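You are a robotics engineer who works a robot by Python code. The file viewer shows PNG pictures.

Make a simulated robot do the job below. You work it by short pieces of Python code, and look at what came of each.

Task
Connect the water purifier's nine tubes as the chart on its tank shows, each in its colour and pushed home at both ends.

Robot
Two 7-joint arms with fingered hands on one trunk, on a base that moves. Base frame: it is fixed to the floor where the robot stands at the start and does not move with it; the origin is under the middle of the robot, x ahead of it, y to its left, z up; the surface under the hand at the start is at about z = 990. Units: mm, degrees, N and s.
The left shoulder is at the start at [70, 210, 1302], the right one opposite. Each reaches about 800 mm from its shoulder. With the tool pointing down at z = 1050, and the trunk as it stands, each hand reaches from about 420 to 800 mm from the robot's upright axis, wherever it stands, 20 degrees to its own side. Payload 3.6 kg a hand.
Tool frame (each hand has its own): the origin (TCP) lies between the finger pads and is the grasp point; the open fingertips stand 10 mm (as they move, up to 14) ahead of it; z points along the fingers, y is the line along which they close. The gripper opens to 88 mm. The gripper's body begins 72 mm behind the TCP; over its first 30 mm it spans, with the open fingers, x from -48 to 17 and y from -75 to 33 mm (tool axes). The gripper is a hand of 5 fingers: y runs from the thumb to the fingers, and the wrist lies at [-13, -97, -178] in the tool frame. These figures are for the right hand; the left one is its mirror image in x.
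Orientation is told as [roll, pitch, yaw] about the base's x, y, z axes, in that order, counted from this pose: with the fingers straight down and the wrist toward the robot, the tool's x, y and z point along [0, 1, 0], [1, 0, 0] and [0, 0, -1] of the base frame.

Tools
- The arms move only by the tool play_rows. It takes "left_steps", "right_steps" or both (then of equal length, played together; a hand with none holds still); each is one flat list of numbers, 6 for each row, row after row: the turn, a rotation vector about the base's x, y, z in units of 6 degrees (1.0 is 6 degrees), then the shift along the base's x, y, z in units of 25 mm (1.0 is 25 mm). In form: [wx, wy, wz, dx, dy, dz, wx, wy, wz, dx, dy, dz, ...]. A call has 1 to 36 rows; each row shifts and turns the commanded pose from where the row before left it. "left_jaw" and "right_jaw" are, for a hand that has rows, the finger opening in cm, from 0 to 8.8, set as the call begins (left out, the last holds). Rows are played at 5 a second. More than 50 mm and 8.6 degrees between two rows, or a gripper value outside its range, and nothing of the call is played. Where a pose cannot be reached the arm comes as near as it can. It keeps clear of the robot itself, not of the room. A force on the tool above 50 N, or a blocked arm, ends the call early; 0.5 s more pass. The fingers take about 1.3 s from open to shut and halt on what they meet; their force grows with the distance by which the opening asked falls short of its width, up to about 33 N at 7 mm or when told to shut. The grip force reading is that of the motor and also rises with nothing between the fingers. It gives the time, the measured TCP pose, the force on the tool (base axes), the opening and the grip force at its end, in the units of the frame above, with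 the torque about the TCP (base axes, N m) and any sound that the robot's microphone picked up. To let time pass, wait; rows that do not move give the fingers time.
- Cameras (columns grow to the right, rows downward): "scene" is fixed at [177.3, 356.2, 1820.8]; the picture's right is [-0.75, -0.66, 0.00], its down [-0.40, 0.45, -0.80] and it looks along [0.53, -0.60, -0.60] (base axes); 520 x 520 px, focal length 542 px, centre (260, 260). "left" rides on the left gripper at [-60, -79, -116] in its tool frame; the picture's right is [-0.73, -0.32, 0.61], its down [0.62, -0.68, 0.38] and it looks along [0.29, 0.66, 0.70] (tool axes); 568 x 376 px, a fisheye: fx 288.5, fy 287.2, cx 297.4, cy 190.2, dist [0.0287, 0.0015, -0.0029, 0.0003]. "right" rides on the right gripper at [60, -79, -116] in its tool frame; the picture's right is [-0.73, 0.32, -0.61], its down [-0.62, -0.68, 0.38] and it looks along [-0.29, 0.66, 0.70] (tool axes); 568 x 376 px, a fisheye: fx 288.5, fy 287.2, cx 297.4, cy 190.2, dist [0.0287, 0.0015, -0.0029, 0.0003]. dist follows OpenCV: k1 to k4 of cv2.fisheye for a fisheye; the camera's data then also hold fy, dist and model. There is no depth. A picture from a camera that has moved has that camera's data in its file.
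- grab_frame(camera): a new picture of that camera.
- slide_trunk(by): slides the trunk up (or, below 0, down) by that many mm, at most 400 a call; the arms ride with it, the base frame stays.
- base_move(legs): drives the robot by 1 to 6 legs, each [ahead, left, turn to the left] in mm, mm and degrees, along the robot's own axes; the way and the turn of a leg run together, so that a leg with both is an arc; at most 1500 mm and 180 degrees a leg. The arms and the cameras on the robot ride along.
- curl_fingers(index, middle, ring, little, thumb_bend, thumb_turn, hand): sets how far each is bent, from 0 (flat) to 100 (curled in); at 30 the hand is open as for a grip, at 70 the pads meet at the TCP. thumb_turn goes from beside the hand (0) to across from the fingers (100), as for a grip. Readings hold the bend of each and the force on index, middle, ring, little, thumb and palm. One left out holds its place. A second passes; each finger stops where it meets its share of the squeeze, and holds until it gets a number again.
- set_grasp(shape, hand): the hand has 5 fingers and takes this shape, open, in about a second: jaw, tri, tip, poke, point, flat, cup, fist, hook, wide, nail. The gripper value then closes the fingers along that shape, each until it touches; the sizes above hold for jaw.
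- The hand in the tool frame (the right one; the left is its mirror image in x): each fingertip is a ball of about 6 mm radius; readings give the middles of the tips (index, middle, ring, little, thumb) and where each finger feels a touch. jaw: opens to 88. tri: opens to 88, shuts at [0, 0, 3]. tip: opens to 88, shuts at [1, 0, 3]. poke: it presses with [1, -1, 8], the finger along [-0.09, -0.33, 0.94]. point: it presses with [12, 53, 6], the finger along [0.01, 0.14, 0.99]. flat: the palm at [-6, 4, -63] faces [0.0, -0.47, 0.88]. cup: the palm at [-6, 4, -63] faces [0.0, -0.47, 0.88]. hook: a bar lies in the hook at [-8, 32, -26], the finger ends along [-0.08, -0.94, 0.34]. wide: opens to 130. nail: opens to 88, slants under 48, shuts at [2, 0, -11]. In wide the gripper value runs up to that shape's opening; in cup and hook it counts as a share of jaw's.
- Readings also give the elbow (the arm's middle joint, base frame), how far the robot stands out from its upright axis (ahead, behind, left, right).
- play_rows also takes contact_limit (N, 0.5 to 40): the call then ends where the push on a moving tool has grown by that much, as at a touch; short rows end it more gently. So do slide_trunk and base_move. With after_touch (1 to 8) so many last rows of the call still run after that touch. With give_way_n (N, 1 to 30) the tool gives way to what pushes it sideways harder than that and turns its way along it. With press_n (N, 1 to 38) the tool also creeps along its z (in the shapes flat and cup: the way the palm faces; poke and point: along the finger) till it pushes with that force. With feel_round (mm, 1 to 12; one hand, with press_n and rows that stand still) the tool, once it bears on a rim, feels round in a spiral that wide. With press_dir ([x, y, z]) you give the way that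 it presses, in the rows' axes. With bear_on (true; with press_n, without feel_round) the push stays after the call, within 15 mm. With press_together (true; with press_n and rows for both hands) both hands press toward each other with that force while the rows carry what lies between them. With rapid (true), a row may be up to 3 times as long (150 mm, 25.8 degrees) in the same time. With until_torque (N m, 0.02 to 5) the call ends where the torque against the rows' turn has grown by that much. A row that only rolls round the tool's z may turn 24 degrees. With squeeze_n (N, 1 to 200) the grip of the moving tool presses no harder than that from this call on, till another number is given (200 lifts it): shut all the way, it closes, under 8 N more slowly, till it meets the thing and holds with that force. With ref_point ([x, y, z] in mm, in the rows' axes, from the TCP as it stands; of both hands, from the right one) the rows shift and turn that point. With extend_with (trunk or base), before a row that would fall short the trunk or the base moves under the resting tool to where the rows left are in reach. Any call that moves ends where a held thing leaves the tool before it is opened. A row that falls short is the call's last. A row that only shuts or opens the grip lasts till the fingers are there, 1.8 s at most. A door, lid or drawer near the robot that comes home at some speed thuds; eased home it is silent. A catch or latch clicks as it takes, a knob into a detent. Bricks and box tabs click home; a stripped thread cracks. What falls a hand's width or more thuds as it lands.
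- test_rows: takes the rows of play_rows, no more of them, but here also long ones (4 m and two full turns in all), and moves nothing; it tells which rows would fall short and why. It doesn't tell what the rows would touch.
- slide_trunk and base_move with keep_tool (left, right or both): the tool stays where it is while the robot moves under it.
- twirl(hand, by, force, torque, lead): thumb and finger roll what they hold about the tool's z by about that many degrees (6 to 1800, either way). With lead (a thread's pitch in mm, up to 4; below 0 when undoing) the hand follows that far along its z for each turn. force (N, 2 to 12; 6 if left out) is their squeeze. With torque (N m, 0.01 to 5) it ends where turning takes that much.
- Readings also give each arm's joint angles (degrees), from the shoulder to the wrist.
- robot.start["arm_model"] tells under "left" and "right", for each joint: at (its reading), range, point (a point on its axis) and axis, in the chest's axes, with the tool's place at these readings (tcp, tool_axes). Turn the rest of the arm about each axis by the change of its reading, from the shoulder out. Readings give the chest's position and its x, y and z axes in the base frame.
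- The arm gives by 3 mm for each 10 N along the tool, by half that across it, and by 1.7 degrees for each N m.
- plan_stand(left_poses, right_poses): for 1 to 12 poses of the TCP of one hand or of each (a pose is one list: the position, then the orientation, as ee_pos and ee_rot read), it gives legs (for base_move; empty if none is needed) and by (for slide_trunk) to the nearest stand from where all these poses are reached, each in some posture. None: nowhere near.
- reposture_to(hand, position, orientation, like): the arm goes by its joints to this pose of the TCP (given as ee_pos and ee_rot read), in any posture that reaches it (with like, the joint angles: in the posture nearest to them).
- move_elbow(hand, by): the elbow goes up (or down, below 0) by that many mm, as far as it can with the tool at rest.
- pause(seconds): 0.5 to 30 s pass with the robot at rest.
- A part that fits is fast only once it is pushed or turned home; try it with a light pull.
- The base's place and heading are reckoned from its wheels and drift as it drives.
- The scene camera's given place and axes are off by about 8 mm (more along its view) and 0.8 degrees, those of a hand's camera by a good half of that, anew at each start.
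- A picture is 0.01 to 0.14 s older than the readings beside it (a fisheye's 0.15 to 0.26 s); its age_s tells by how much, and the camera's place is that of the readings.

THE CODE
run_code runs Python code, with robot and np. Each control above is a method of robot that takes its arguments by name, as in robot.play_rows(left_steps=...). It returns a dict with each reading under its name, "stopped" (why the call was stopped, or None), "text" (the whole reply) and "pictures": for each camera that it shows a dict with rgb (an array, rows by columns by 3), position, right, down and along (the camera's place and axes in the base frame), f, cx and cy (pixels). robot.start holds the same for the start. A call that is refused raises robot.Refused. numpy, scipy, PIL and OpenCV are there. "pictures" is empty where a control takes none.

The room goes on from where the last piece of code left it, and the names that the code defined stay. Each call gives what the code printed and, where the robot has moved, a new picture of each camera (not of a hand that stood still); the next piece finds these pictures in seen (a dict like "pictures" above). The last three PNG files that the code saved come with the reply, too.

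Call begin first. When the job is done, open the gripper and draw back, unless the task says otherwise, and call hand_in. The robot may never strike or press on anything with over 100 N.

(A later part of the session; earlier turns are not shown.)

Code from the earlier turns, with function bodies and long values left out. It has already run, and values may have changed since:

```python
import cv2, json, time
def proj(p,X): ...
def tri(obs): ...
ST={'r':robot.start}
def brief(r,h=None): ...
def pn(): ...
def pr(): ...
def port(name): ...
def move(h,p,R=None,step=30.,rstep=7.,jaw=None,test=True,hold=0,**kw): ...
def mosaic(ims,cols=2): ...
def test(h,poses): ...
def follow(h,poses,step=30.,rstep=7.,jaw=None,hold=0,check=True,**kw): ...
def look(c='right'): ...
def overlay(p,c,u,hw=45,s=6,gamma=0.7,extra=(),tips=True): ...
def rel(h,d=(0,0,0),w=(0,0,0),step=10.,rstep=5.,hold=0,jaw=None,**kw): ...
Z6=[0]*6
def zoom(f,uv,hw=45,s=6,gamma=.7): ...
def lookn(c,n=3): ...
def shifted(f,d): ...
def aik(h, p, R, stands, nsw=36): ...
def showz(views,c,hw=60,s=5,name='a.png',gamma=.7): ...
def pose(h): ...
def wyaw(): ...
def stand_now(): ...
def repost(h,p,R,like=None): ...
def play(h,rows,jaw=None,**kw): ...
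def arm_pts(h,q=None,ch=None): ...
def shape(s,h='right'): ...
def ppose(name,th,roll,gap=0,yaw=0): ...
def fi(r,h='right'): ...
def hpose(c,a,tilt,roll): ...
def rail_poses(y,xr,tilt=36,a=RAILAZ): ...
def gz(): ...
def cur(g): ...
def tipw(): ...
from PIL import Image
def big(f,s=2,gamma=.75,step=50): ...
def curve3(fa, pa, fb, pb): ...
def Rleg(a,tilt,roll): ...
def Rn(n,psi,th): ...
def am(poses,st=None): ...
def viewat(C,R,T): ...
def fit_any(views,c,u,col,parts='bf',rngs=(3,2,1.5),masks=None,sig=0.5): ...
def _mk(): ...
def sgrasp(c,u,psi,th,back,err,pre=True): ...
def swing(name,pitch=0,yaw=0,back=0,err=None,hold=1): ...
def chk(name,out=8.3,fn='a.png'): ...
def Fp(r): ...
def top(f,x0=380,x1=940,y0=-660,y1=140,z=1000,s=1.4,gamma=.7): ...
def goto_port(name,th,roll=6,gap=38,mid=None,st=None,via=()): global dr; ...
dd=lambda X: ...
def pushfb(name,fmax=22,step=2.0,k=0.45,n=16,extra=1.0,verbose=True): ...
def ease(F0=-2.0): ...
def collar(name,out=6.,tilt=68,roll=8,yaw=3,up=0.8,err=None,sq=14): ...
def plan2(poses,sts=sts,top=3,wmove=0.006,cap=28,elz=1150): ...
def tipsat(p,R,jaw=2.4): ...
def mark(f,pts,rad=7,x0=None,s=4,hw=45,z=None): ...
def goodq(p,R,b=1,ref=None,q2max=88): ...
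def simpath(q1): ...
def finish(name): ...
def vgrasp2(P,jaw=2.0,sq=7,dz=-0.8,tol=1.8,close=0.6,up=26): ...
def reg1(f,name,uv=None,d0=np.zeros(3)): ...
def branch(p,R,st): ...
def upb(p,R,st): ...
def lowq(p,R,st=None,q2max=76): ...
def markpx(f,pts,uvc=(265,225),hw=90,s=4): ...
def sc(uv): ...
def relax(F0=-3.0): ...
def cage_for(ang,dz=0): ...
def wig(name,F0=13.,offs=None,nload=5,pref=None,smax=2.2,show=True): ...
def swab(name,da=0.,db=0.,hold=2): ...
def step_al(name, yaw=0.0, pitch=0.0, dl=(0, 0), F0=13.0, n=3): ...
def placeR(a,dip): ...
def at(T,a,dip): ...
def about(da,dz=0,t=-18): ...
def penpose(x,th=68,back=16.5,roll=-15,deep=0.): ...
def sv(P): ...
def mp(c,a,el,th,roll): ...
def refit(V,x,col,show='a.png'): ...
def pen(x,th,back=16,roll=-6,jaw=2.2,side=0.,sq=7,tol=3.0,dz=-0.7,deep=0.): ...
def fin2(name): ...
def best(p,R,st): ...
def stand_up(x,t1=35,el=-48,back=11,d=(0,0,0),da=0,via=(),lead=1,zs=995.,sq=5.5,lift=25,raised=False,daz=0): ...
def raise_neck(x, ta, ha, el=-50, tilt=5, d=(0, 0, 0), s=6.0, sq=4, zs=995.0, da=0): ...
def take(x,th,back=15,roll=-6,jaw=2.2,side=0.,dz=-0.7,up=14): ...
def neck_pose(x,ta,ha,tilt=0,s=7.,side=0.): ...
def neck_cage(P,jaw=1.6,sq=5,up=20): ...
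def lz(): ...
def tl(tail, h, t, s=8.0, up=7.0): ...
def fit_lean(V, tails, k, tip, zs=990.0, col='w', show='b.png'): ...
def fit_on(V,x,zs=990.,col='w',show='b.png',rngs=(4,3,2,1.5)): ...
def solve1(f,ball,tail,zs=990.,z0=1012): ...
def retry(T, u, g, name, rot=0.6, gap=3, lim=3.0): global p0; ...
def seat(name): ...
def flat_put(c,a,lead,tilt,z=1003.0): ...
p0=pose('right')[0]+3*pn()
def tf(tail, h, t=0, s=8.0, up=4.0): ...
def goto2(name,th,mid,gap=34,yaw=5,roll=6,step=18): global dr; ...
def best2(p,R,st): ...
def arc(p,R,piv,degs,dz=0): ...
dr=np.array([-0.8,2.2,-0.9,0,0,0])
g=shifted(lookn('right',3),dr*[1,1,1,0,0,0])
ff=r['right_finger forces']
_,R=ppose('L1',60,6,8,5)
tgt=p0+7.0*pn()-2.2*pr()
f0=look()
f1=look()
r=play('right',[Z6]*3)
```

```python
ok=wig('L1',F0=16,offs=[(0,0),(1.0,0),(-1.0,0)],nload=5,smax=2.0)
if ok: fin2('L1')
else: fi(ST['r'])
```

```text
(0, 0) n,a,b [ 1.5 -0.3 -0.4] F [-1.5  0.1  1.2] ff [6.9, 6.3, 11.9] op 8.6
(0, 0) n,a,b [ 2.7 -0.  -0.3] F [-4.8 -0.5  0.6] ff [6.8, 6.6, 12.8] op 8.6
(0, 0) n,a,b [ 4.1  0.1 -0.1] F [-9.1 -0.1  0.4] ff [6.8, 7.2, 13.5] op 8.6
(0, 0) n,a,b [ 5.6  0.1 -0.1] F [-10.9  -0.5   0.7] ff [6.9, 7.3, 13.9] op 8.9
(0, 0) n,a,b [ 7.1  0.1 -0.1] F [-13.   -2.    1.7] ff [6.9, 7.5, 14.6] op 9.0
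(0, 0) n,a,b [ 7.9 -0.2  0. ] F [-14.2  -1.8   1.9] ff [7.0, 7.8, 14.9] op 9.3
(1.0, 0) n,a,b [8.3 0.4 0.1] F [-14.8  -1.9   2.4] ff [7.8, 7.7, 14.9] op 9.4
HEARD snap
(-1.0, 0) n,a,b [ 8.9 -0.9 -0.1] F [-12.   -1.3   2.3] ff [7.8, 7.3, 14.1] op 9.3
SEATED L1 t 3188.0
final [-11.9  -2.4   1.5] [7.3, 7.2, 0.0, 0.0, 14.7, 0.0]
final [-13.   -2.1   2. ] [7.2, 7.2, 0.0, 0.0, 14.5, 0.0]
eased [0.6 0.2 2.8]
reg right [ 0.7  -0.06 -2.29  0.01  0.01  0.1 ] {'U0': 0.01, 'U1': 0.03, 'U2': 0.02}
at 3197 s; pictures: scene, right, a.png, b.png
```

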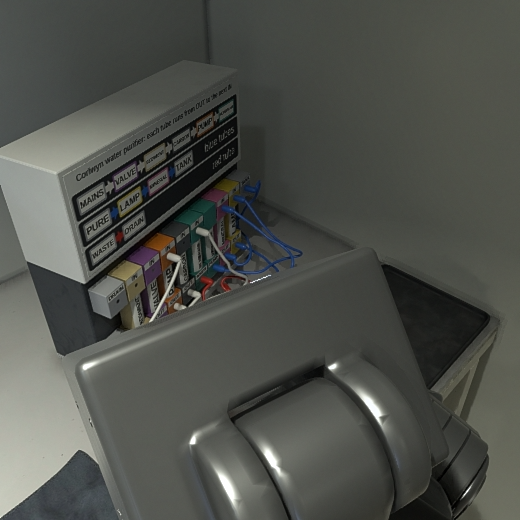

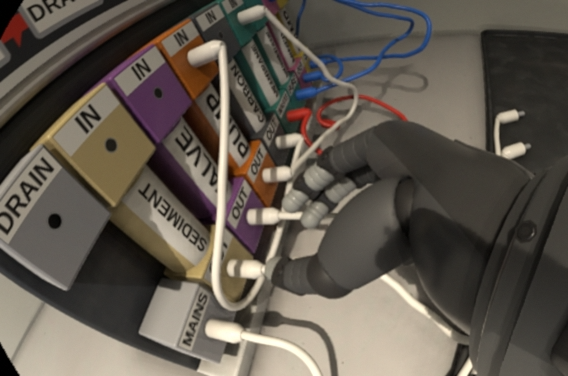

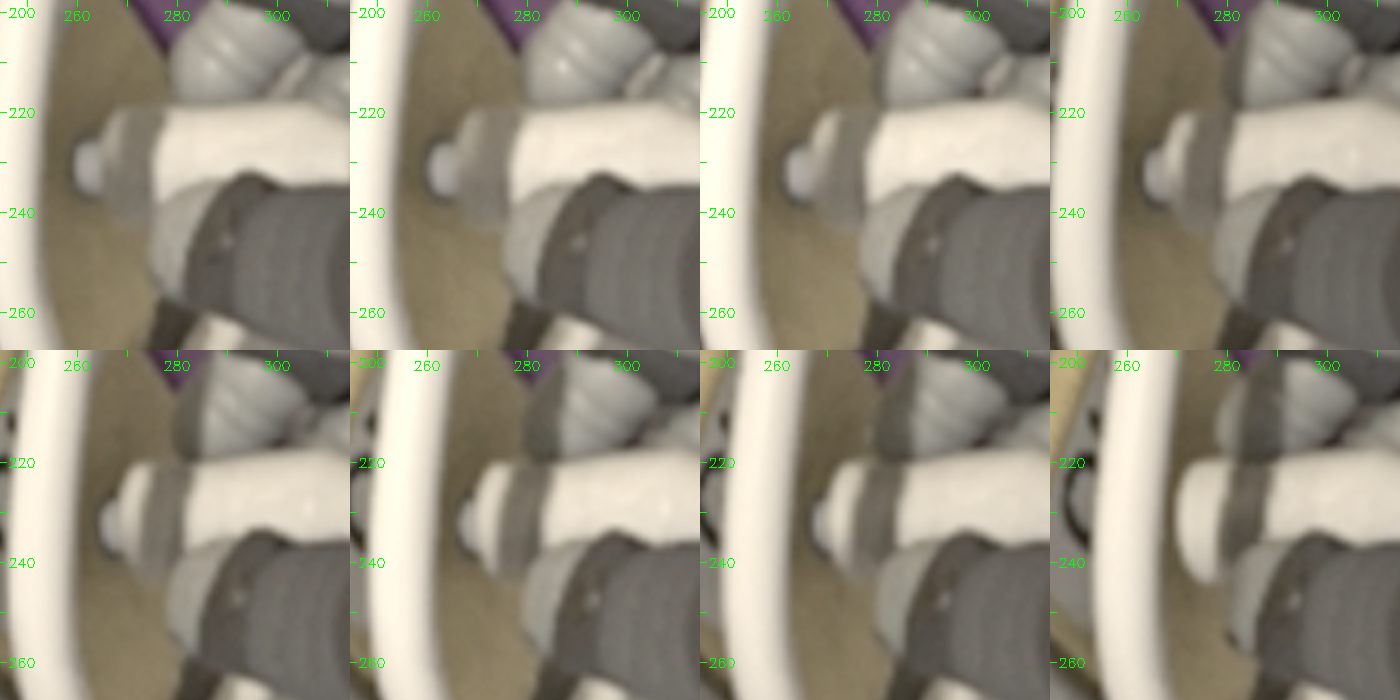

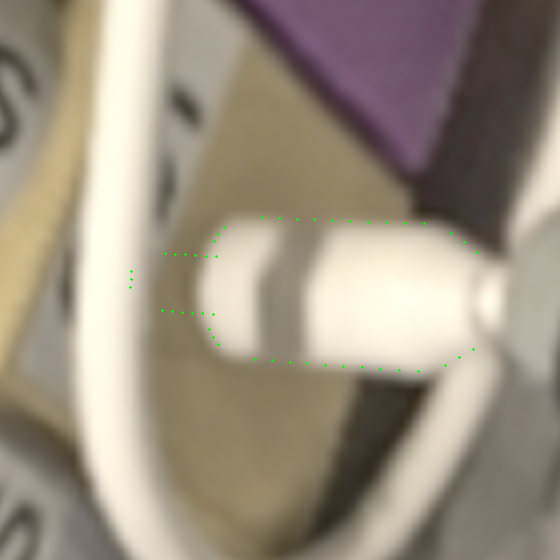

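```python
r=follow('right',[hpose((700,-170,1130),25,40,0)],hold=0)
V=sv((((630,-260,1120),40,20),((600,-330,1075),85,12)))
Image.fromarray(big(V[0])).save('a.png'); Image.fromarray(big(V[1])).save('b.png'); Image.fromarray(cv2.resize(lookn('left',3)['rgb'][130:376,280:568],None,fx=3,fy=3,interpolation=cv2.INTER_CUBIC)).save('c.png'); brief(ST['r'],'right')
```

```text
right pos [576.5, -347.3, 1078.5] rot [12.3, -0.3, -6.8] F [0.8, 0.8, -0.4] open 27.6 grip 0.1 q [-24.4, 105.9, -27.3, 78.0, 6.6, 25.7, 109.4] elbow [293.3, -260.1, 1441.4]
stopped None base [181.4, 256.2, -1.8] out [462.0, 267.0, 560.0, 676.0] chest [185.8, 252.8, 1388.3]
at 3204 s; pictures: scene, right, a.png, b.png, c.png
```

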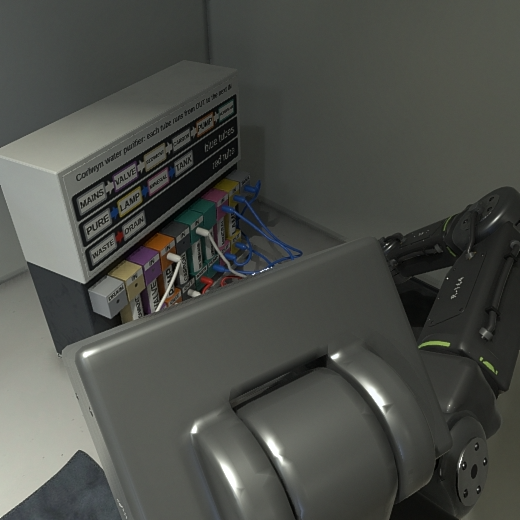

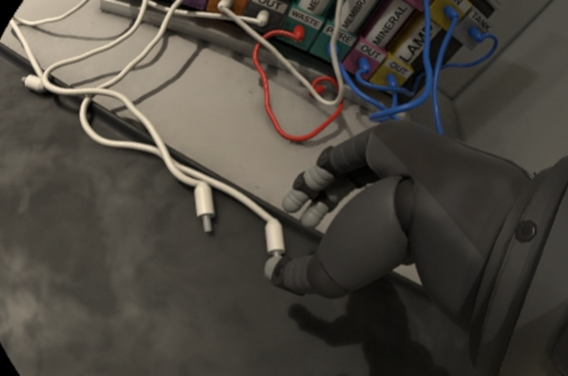

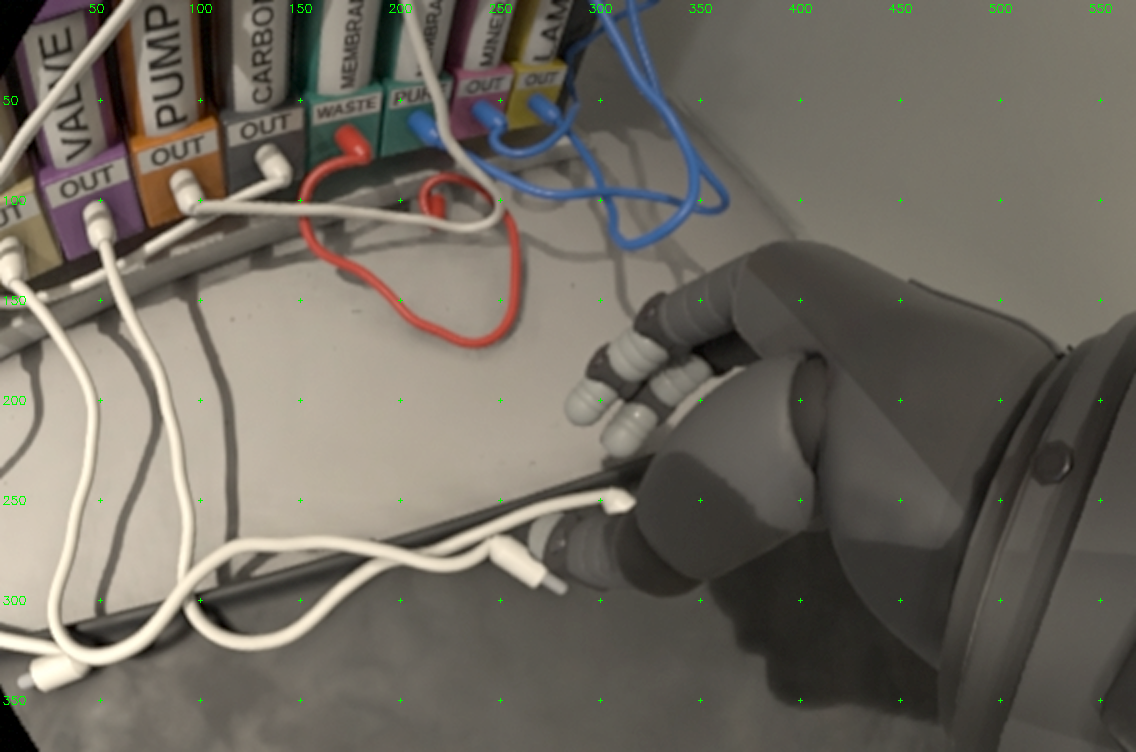

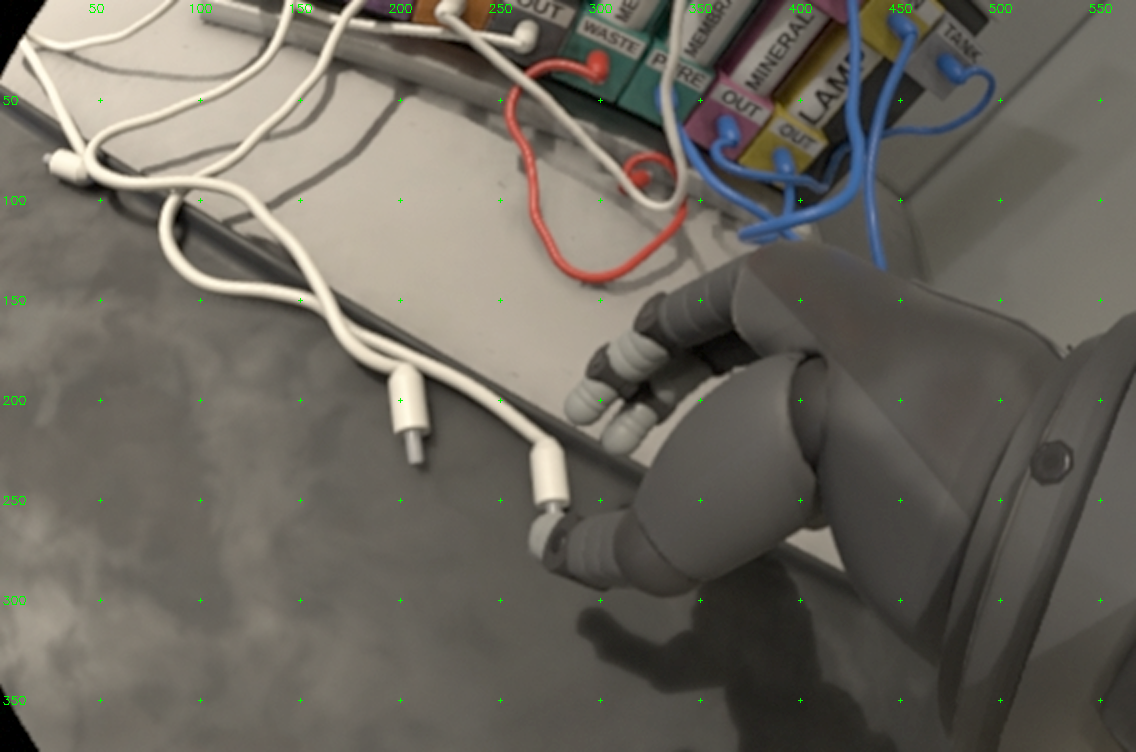

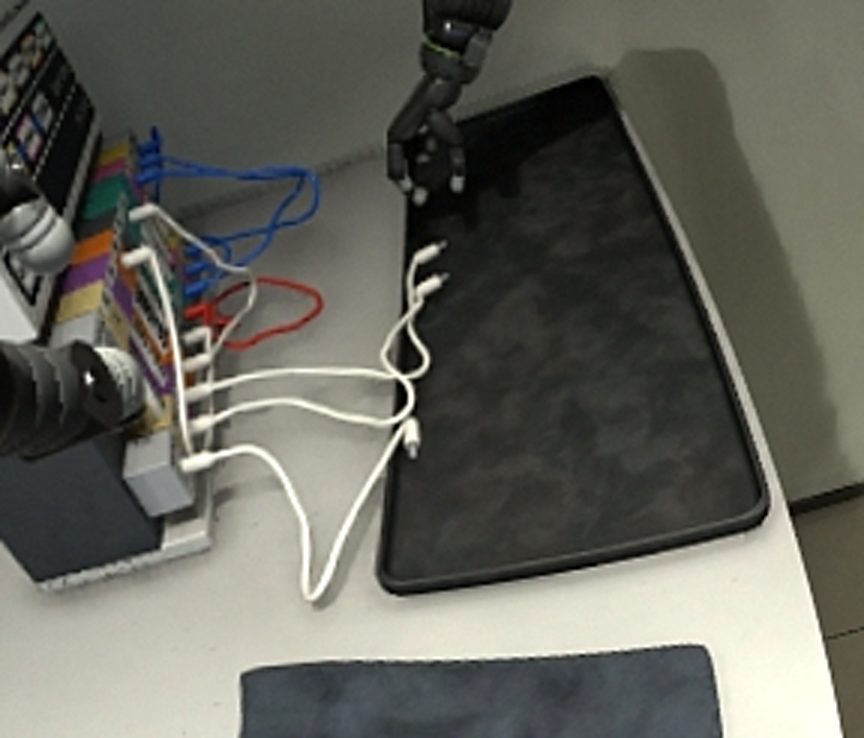

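```python
def seat(name):
    r=play('right',[Z6]*4,jaw=0.0,squeeze_n=12.5); fi(r)
    ok=wig(name,F0=11,offs=[],nload=3,smax=2.6); fr=ST['fr']; ff=ST['r']['right_finger forces']
    if not ok and min(ff[0],ff[1])>2.5 and ff[4]>9:
        ok=wig(name,F0=15.5,offs=[(1,0),(-1,0)],nload=4,smax=2.0,pref=ST['pref']); fr=fr+ST['fr']
    k=np.unique(np.linspace(0,len(fr)-1,8).round().astype(int))
    Image.fromarray(mosaic([zoom(fr[i],(280,233),35,5,.65) for i in k],4)).save('a.png')
    if ok: fin2(name)
    else: chk(name,out=4,fn='b.png'); fi(ST['r'])
    return ok
play('right',[Z6],squeeze_n=200); shape('tip')
V=[]
for c,a,t in (((725,-340,1085),70,25),((720,-290,1085),15,30)):
    p,R=hpose(c,a,t,0); ok=test('right',[(p,R)]); print(ok)
    if ok: r=follow('right',[(p,R)],hold=3,jaw=2.0); brief(r,'right'); V.append(lookn('right',3))
for f,n in zip(V,('a.png','b.png')): Image.fromarray(big(f)).save(n)
```

```text
True
right pos [700.4, -360.6, 1086.2] rot [25.0, 0.0, -21.9] F [-1.0, 0.3, 0.0] open 18.8 grip 0.1 q [73.6, 71.1, -102.0, 45.1, -30.3, 38.3, 151.9] elbow [357.1, -240.1, 1350.0]
stopped None base [181.4, 256.2, -1.8] out [572.0, 267.0, 561.0, 702.0] chest [186.0, 253.5, 1392.0]
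TEST: right hand would fall short: row 3, 4, 5, 6, 7 (row 3: joint 3, 7 at its end (1 is at the shoulder); short by 9.0 mm and 8.0 degrees; another posture of the arm reaches the last pose; with extend_with the robot looks for a place from which the rows are in reach)
False
at 3209 s; pictures: scene, right, a.png
```

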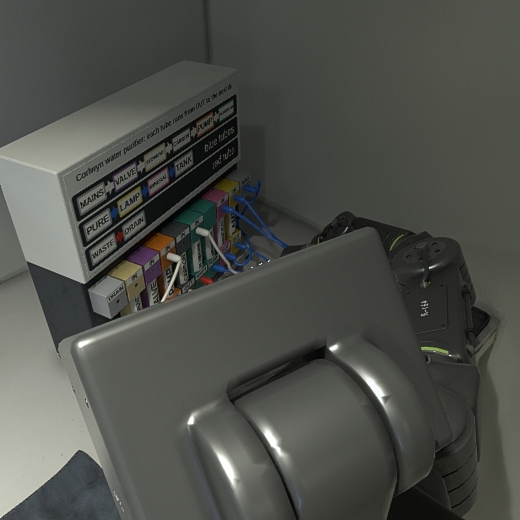

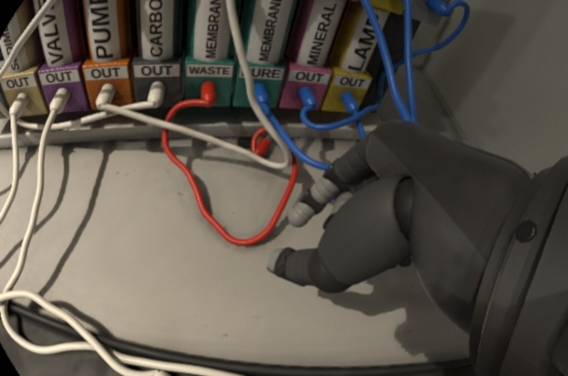

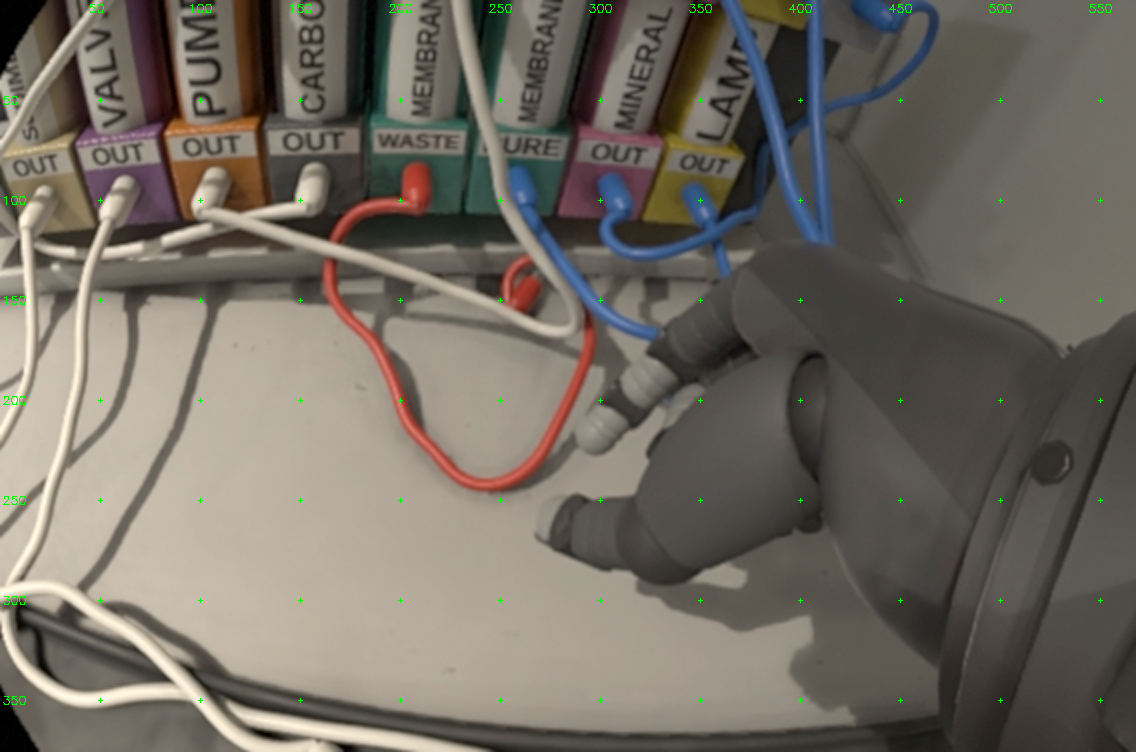

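```python
def toB1(P,ref=(5,78,-20,102,31,-57,110),xmax=740):
    q,M,el=aik('right',*P,[stand_now()],72); c_=np.abs(q[0,:,1]-np.array(ref)).sum(1)+1e3*(M[0,:,1]<10); j=c_.argmin(); q1=q[0,j,1]
    q0=np.array(ST['r']['right_joint angles'],float); A=np.array([arm_pts('right',q0+t*(q1-q0))[-1] for t in np.linspace(0,1,11)])
    print('q',q1.round(),'margin',M[0,j,1].round(),'tcp max x',A[:,0].max().round(),'min z',A[:,2].min().round(),'y',A[:,1].min().round(),A[:,1].max().round())
    if A[:,0].max()>xmax or A[:,2].min()<1075 or M[0,j,1]<10: print('not done'); return None
    r=repost('right',*P,like=q1); brief(r,'right'); return r
r=follow('right',[hpose((630,-280,1110),70,22,0)])
r=toB1(hpose((630,-280,1105),25,25,0))
if r is not None:
    V+=sv((((735,-275,1075),10,32),)); Image.fromarray(big(V[1])).save('b.png')
    showz(V,np.array([850,-300,1005.]),hw=50,s=6)
```

```text
TEST: right hand would fall short: row 2, 3 (row 2: joint 7 at its end (1 is at the shoulder); short by 9.0 mm and 0.0 degrees; another posture of the arm reaches the last pose; with extend_with the robot looks for a place from which the rows are in reach)
Traceback (most recent call last):
  File "code610", line 7, in <module>
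    r=follow('right',[hpose((630,-280,1110),70,22,0)])
  File "code22", line 16, in follow
    if check and not test(h,poses): raise RuntimeError('not reachable')
                                    ^^^^^^^^^^^^^^^^^^^^^^^^^^^^^^^^^^^
RuntimeError: not reachable
at 3209 s; pictures: scene
```

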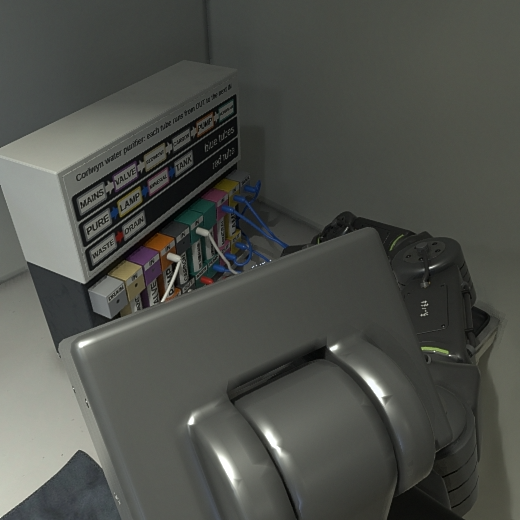

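```python
r=follow('right',[hpose((610,-330,1100),85,14,0)]); brief(r,'right')
r=toB1(hpose((620,-290,1105),30,25,0))
if r is not None:
    V+=sv((((735,-275,1075),10,32),)); Image.fromarray(big(V[1])).save('b.png')
    showz(V,np.array([850,-300,1005.]),hw=50,s=6)
```

```text
right pos [587.2, -346.6, 1103.5] rot [13.8, 0.2, -7.0] F [-0.7, 0.6, 0.5] open 19.7 grip 0.1 q [79.1, 94.7, -101.9, 77.2, -51.6, 37.7, 150.6] elbow [238.5, -263.0, 1379.6]
stopped None base [181.4, 256.2, -1.8] out [460.0, 267.0, 560.0, 690.0] chest [184.4, 255.2, 1386.5]
q [  8. 104. -46. 106.  32. -29. 127.] margin 38.0 tcp max x 661.0 min z 1105.0 y -327.0 -291.0
right pos [597.3, -307.5, 1107.9] rot [25.1, 0.0, -61.9] F [-0.1, -0.1, 0.2] open 19.7 grip 0.0 q [12.9, 102.6, -51.0, 106.9, 28.8, -29.8, 129.0] elbow [245.9, -261.3, 1449.1]
stopped None base [181.4, 256.2, -1.8] out [457.0, 267.0, 561.0, 607.0] chest [185.8, 254.6, 1402.3]
at 3215 s; pictures: scene, right, b.png, a.png
```

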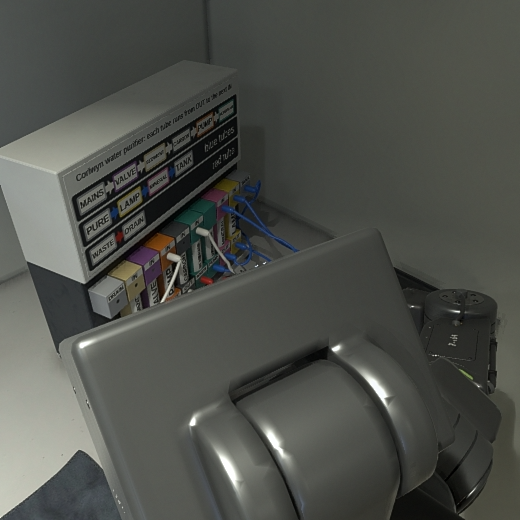

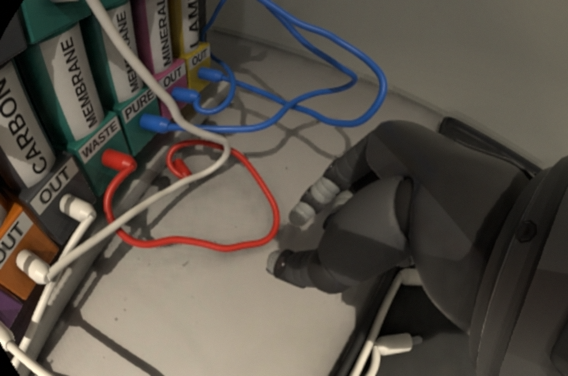

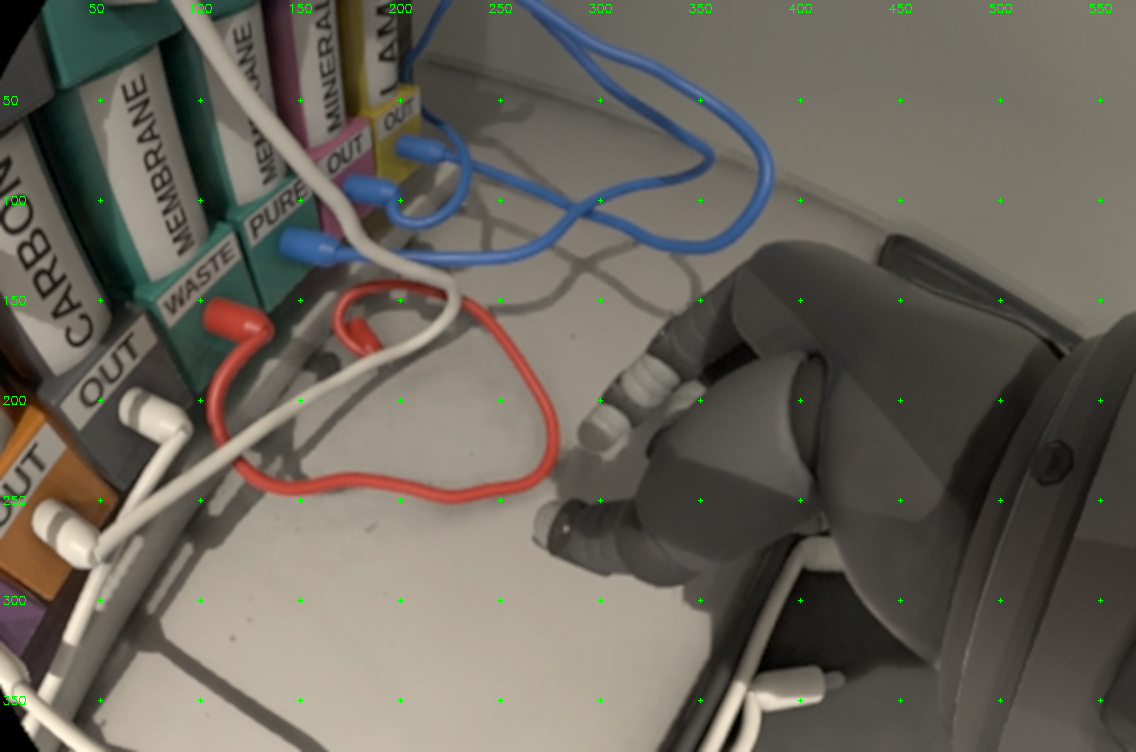

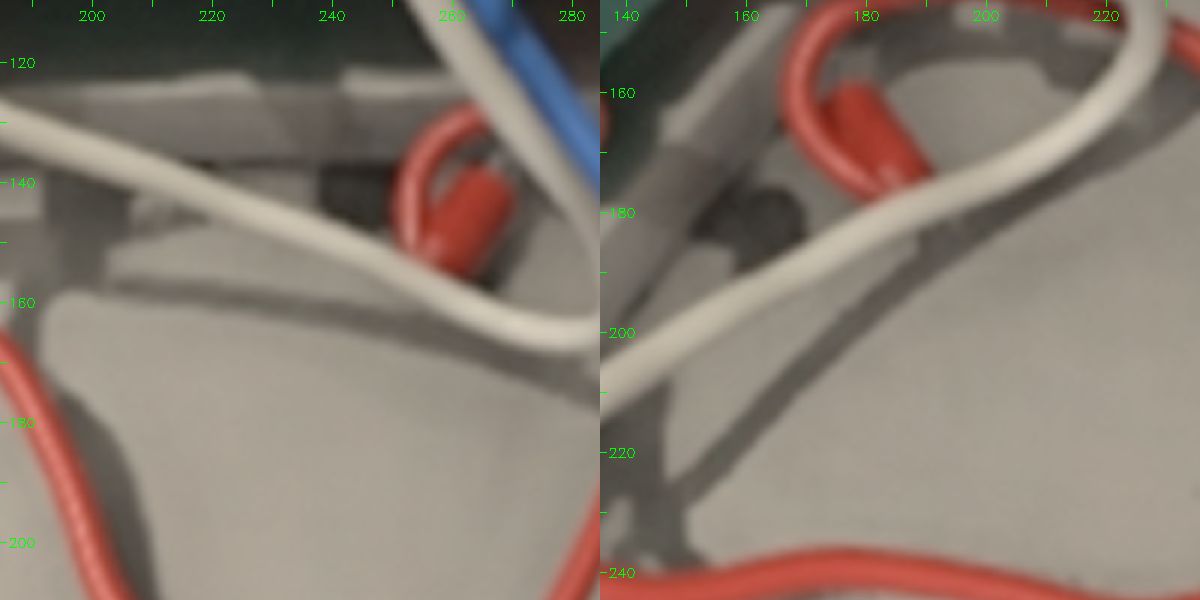

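```python
pa=[(205,103),(185,102),(170,116),(164,140),(172,158),(187,172),(198,200),(210,220),(228,237),(245,242),(265,234),(280,210),(290,185),(295,165)]
pb=[(133,165),(120,176),(109,195),(108,210),(115,228),(130,240),(145,244),(175,239),(200,243),(230,247),(255,244),(270,237),(277,220),(273,200),(262,182),(248,162),(235,151)]
Cr=curve3(V[0],pa,V[1],pb)
print()
Cr2=curve3(V[0],[(262,130),(255,135),(252.5,143),(254,151)],V[1],[(200,143),(180,144),(172,149),(167.5,158),(169,166),(175,173),(183,178),(187,180)])
print(tri([(V[0],(265.5,139)),(V[1],(177,160))]))
print()
Cw=curve3(V[0],[(130,114),(160,125),(200,140),(240,155),(275,166),(289,157),(280,135),(255,100),(245,60)],V[1],[(50,275),(80,252),(110,232),(145,206),(180,184),(210,171),(226,157),(227,143),(215,136),(190,129),(176,117),(168,103),(150,84),(125,55),(100,20)])
```

```text
(205, 103) [123. 173.] [ 876. -263. 1051.] [ 0. -0.]
(185, 102) [114. 187.] [ 863. -247. 1058.] [ 0. -0.]
(170, 116) [110. 215.] [ 859. -233. 1043.] [ 0.  -0.1]
(164, 140) [130. 240.] [ 841. -231. 1028.] [ 0.1 -0.1]
(172, 158) [163. 241.] [ 818. -246. 1030.] [ 0. -0.]
(187, 172) [179. 240.] [ 818. -259. 1014.] [ 0.  -0.1]
(198, 200) [218. 245.] [ 793. -274. 1009.] [ 0. -0.]
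(210, 220) [245. 245.] [ 776. -287. 1006.] [ 0.  -0.1]
(228, 237) [270. 237.] [ 763. -305. 1006.] [ 0.5 -0.8]
(245, 242) [271. 234.] [ 770. -320.  986.] [-0.  0.]
(265, 234) [276. 214.] [ 776. -336.  994.] [-0.1  0.2]
(280, 210) [266. 188.] [ 795. -347. 1008.] [-0.1  0.2]
(290, 185) [250. 166.] [ 816. -353. 1019.] [-0.   0.1]
(295, 165) [235. 151.] [ 837. -357. 1024.] [-0.2  0.4]

(262, 130) [168. 157.] [ 897. -323. 1010.] [ 0. -0.]
(255, 135) [169. 165.] [ 890. -317. 1007.] [ 0. -0.]
(252.5, 143) [175. 173.] [ 881. -315. 1003.] [ 0. -0.]
(254, 151) [182. 177.] [ 875. -318.  997.] [ 0. -0.]
(array([ 891.35, -329.06, 1003.37]), [array([ 0.2, -0.4]), array([0.2, 0.4])])

(130, 114) [ 74. 256.] [ 855. -193. 1043.] [-0.  0.]
(160, 125) [102. 237.] [ 864. -219. 1025.] [-0.  0.]
(200, 140) [127. 219.] [ 895. -254.  983.] [-0.  0.]
(240, 155) [147. 205.] [ 943. -302.  920.] [-0.  0.]
(275, 166) [210. 171.] [ 858. -342.  996.] [-0.   0.1]
(289, 157) [227. 149.] [ 841. -350. 1029.] [-0.1  0.2]
(280, 135) [214. 136.] [ 843. -337. 1052.] [-0.  0.]
(255, 100) [182. 122.] [ 848. -310. 1081.] [-0.1  0.2]
(245, 60) [156.  90.] [ 854. -297. 1113.] [-0.   0.1]
at 3215 s; pictures: none, as the robot has not moved
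```

```python
st=stand_now()
path=[hpose(c,25,15,0) for c in ((786,-313,999),(772,-290,999),(762,-255,999),(768,-215,999))]
print([best(p,R,st) for p,R in path])
r=follow('right',[hpose((783,-313,1040),25,15,0)],hold=3,jaw=0,squeeze_n=4); r=move('right',*path[0],step=5,contact_limit=2); fi(r); f0=look()
r=follow('right',path[1:3],step=6,hold=2); f1=look()
r=follow('right',path[3:],step=6,hold=2); f2=look(); fi(r)
Image.fromarray(mosaic([big(f,1,.6,1000) for f in (f0,f1,f2)],2)).save('a.png'); Image.fromarray(cv2.resize(lookn('left',3)['rgb'][180:300,320:460],None,fx=6,fy=6,interpolation=cv2.INTER_CUBIC)).save('c.png')
```

```text
[42, 42, 38, 33]
t 3219.1 open 0.2 ff [0.0, 0.1, 0.1] tips [[1.8, 4.3, 2.7], [-7.0, -2.4, -43.7], [-1.5, -4.7, 3.3]] F [-0.2, 0.0, -0.7] touch [] 
t 3223.9 open 0.2 ff [0.0, 0.0, 0.1] tips [[0.7, 2.7, 2.6], [-7.5, -3.1, -46.0], [-1.5, -4.7, 3.3]] F [0.07, -0.2, 0.36] touch []
at 3225 s; pictures: scene, right, a.png, c.png
```

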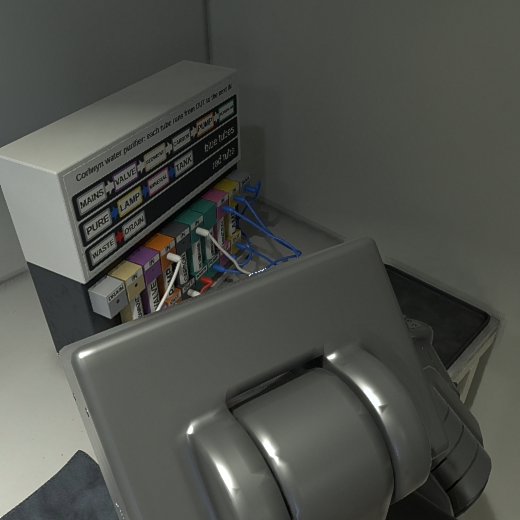

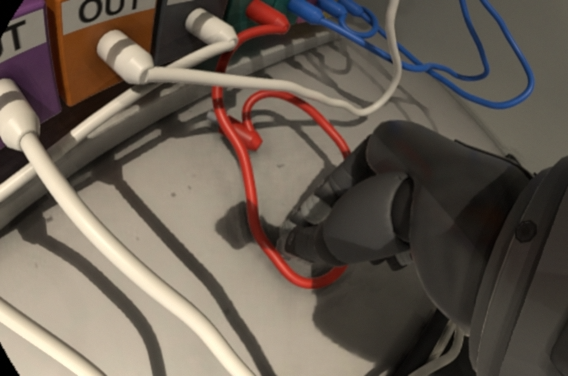

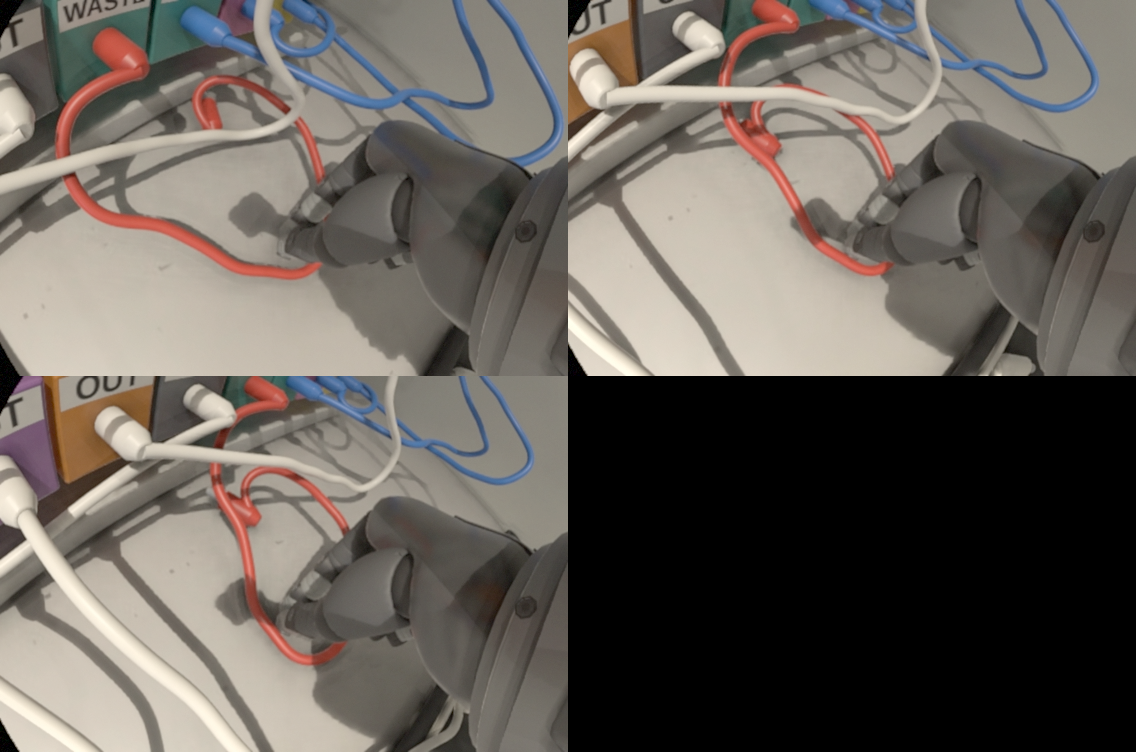

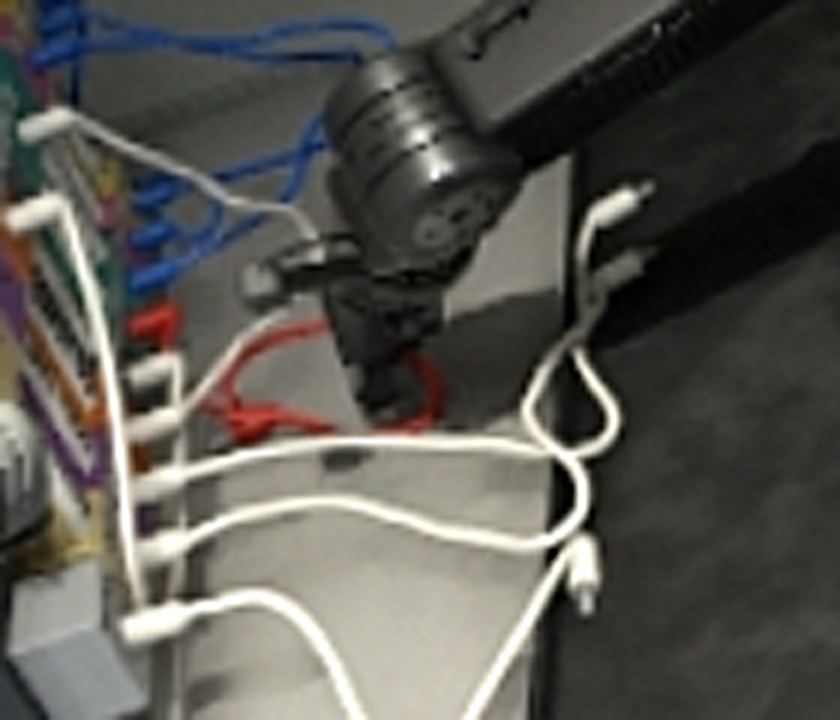

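```python
r=rel('right',(-3,-8,0),step=5); r=rel('right',(-8,0,50),step=8)
V=sv((((745,-290,1062),75,28),((755,-265,1058),8,35))); brief(ST['r'],'right')
Image.fromarray(zoom(V[0],proj(V[0],[805,-250,1010])[0],100,5,.7)).save('a.png'); Image.fromarray(zoom(V[1],proj(V[1],[805,-250,1010])[0],100,5,.7)).save('b.png')
```

```text
right pos [731.7, -286.9, 1060.0] rot [34.9, -0.1, -83.8] F [0.2, 0.1, 0.4] open 0.2 grip 3.5 q [23.0, 62.5, -33.3, 86.5, 17.9, -59.3, 122.6] elbow [321.0, -223.2, 1256.1]
stopped None base [181.4, 256.2, -1.8] out [579.0, 267.0, 560.0, 567.0] chest [186.2, 254.5, 1388.6]
at 3236 s; pictures: scene, right, a.png, b.png
```

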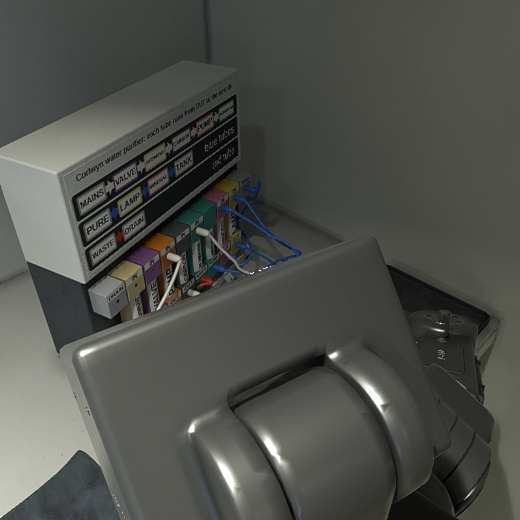

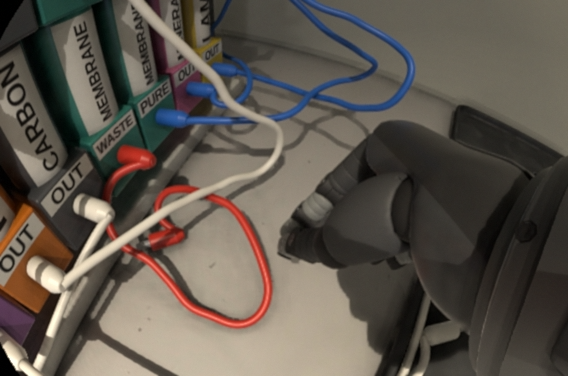

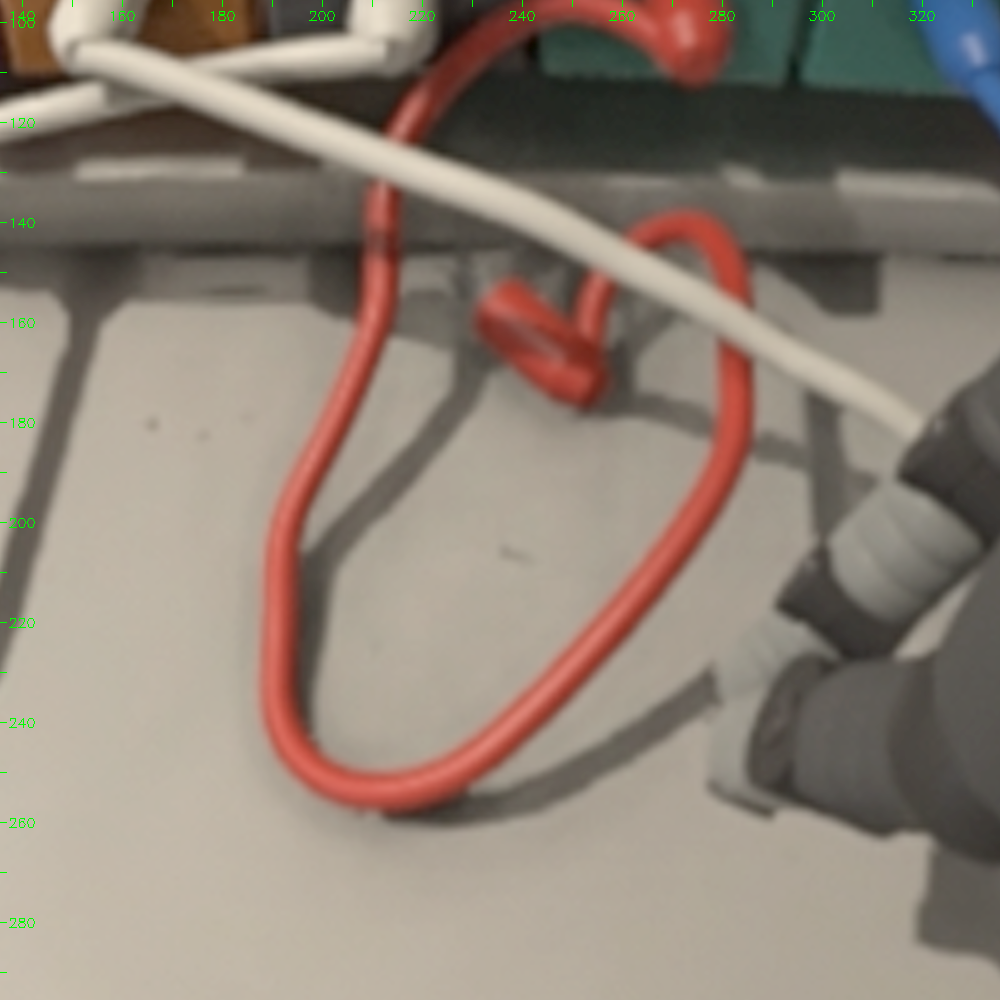

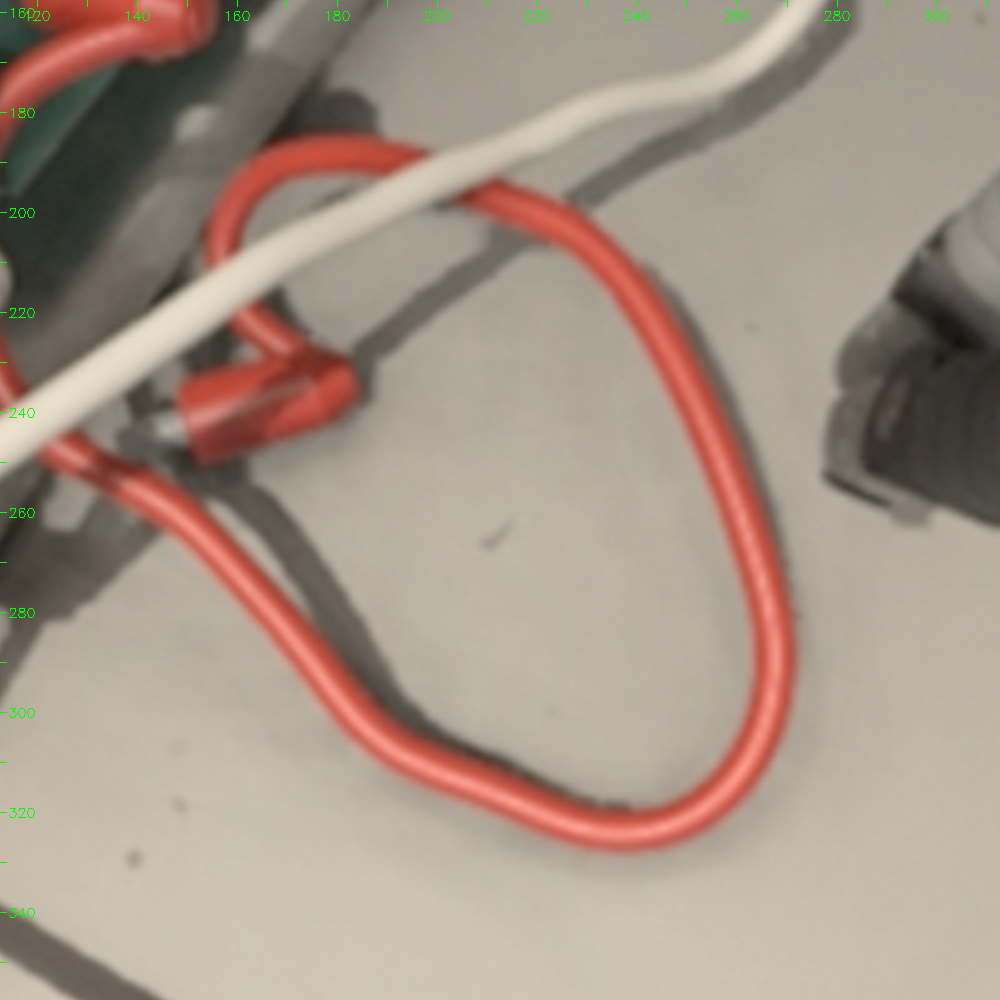

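```python
st=stand_now(); P=(((690,-130,1115),100,12),((700,-120,1120),30,22))
print([best(*hpose(c,a,t,0),st) for c,a,t in P])
r=follow('right',[hpose((700,-200,1115),40,25,0)])
V=sv(P[::-1])[::-1]; brief(ST['r'],'right')
Image.fromarray(big(V[0])).save('a.png'); Image.fromarray(big(V[1])).save('b.png'); print([v['position'] for v in V])
```

```text
[42, 15]
right pos [673.3, -149.8, 1117.7] rot [12.3, -0.1, 8.3] F [-0.2, -0.5, -0.1] open 0.2 grip 3.7 q [29.5, 78.6, -38.5, 99.0, 87.3, -45.1, 6.3] elbow [295.1, -257.3, 1329.6]
stopped None base [181.4, 256.2, -1.8] out [544.0, 267.0, 560.0, 572.0] chest [186.1, 254.8, 1387.5]
[array([ 603.18, -113.64, 1242.72]), array([ 667.31,  -44.74, 1251.85])]
at 3243 s; pictures: scene, right, a.png, b.png
```

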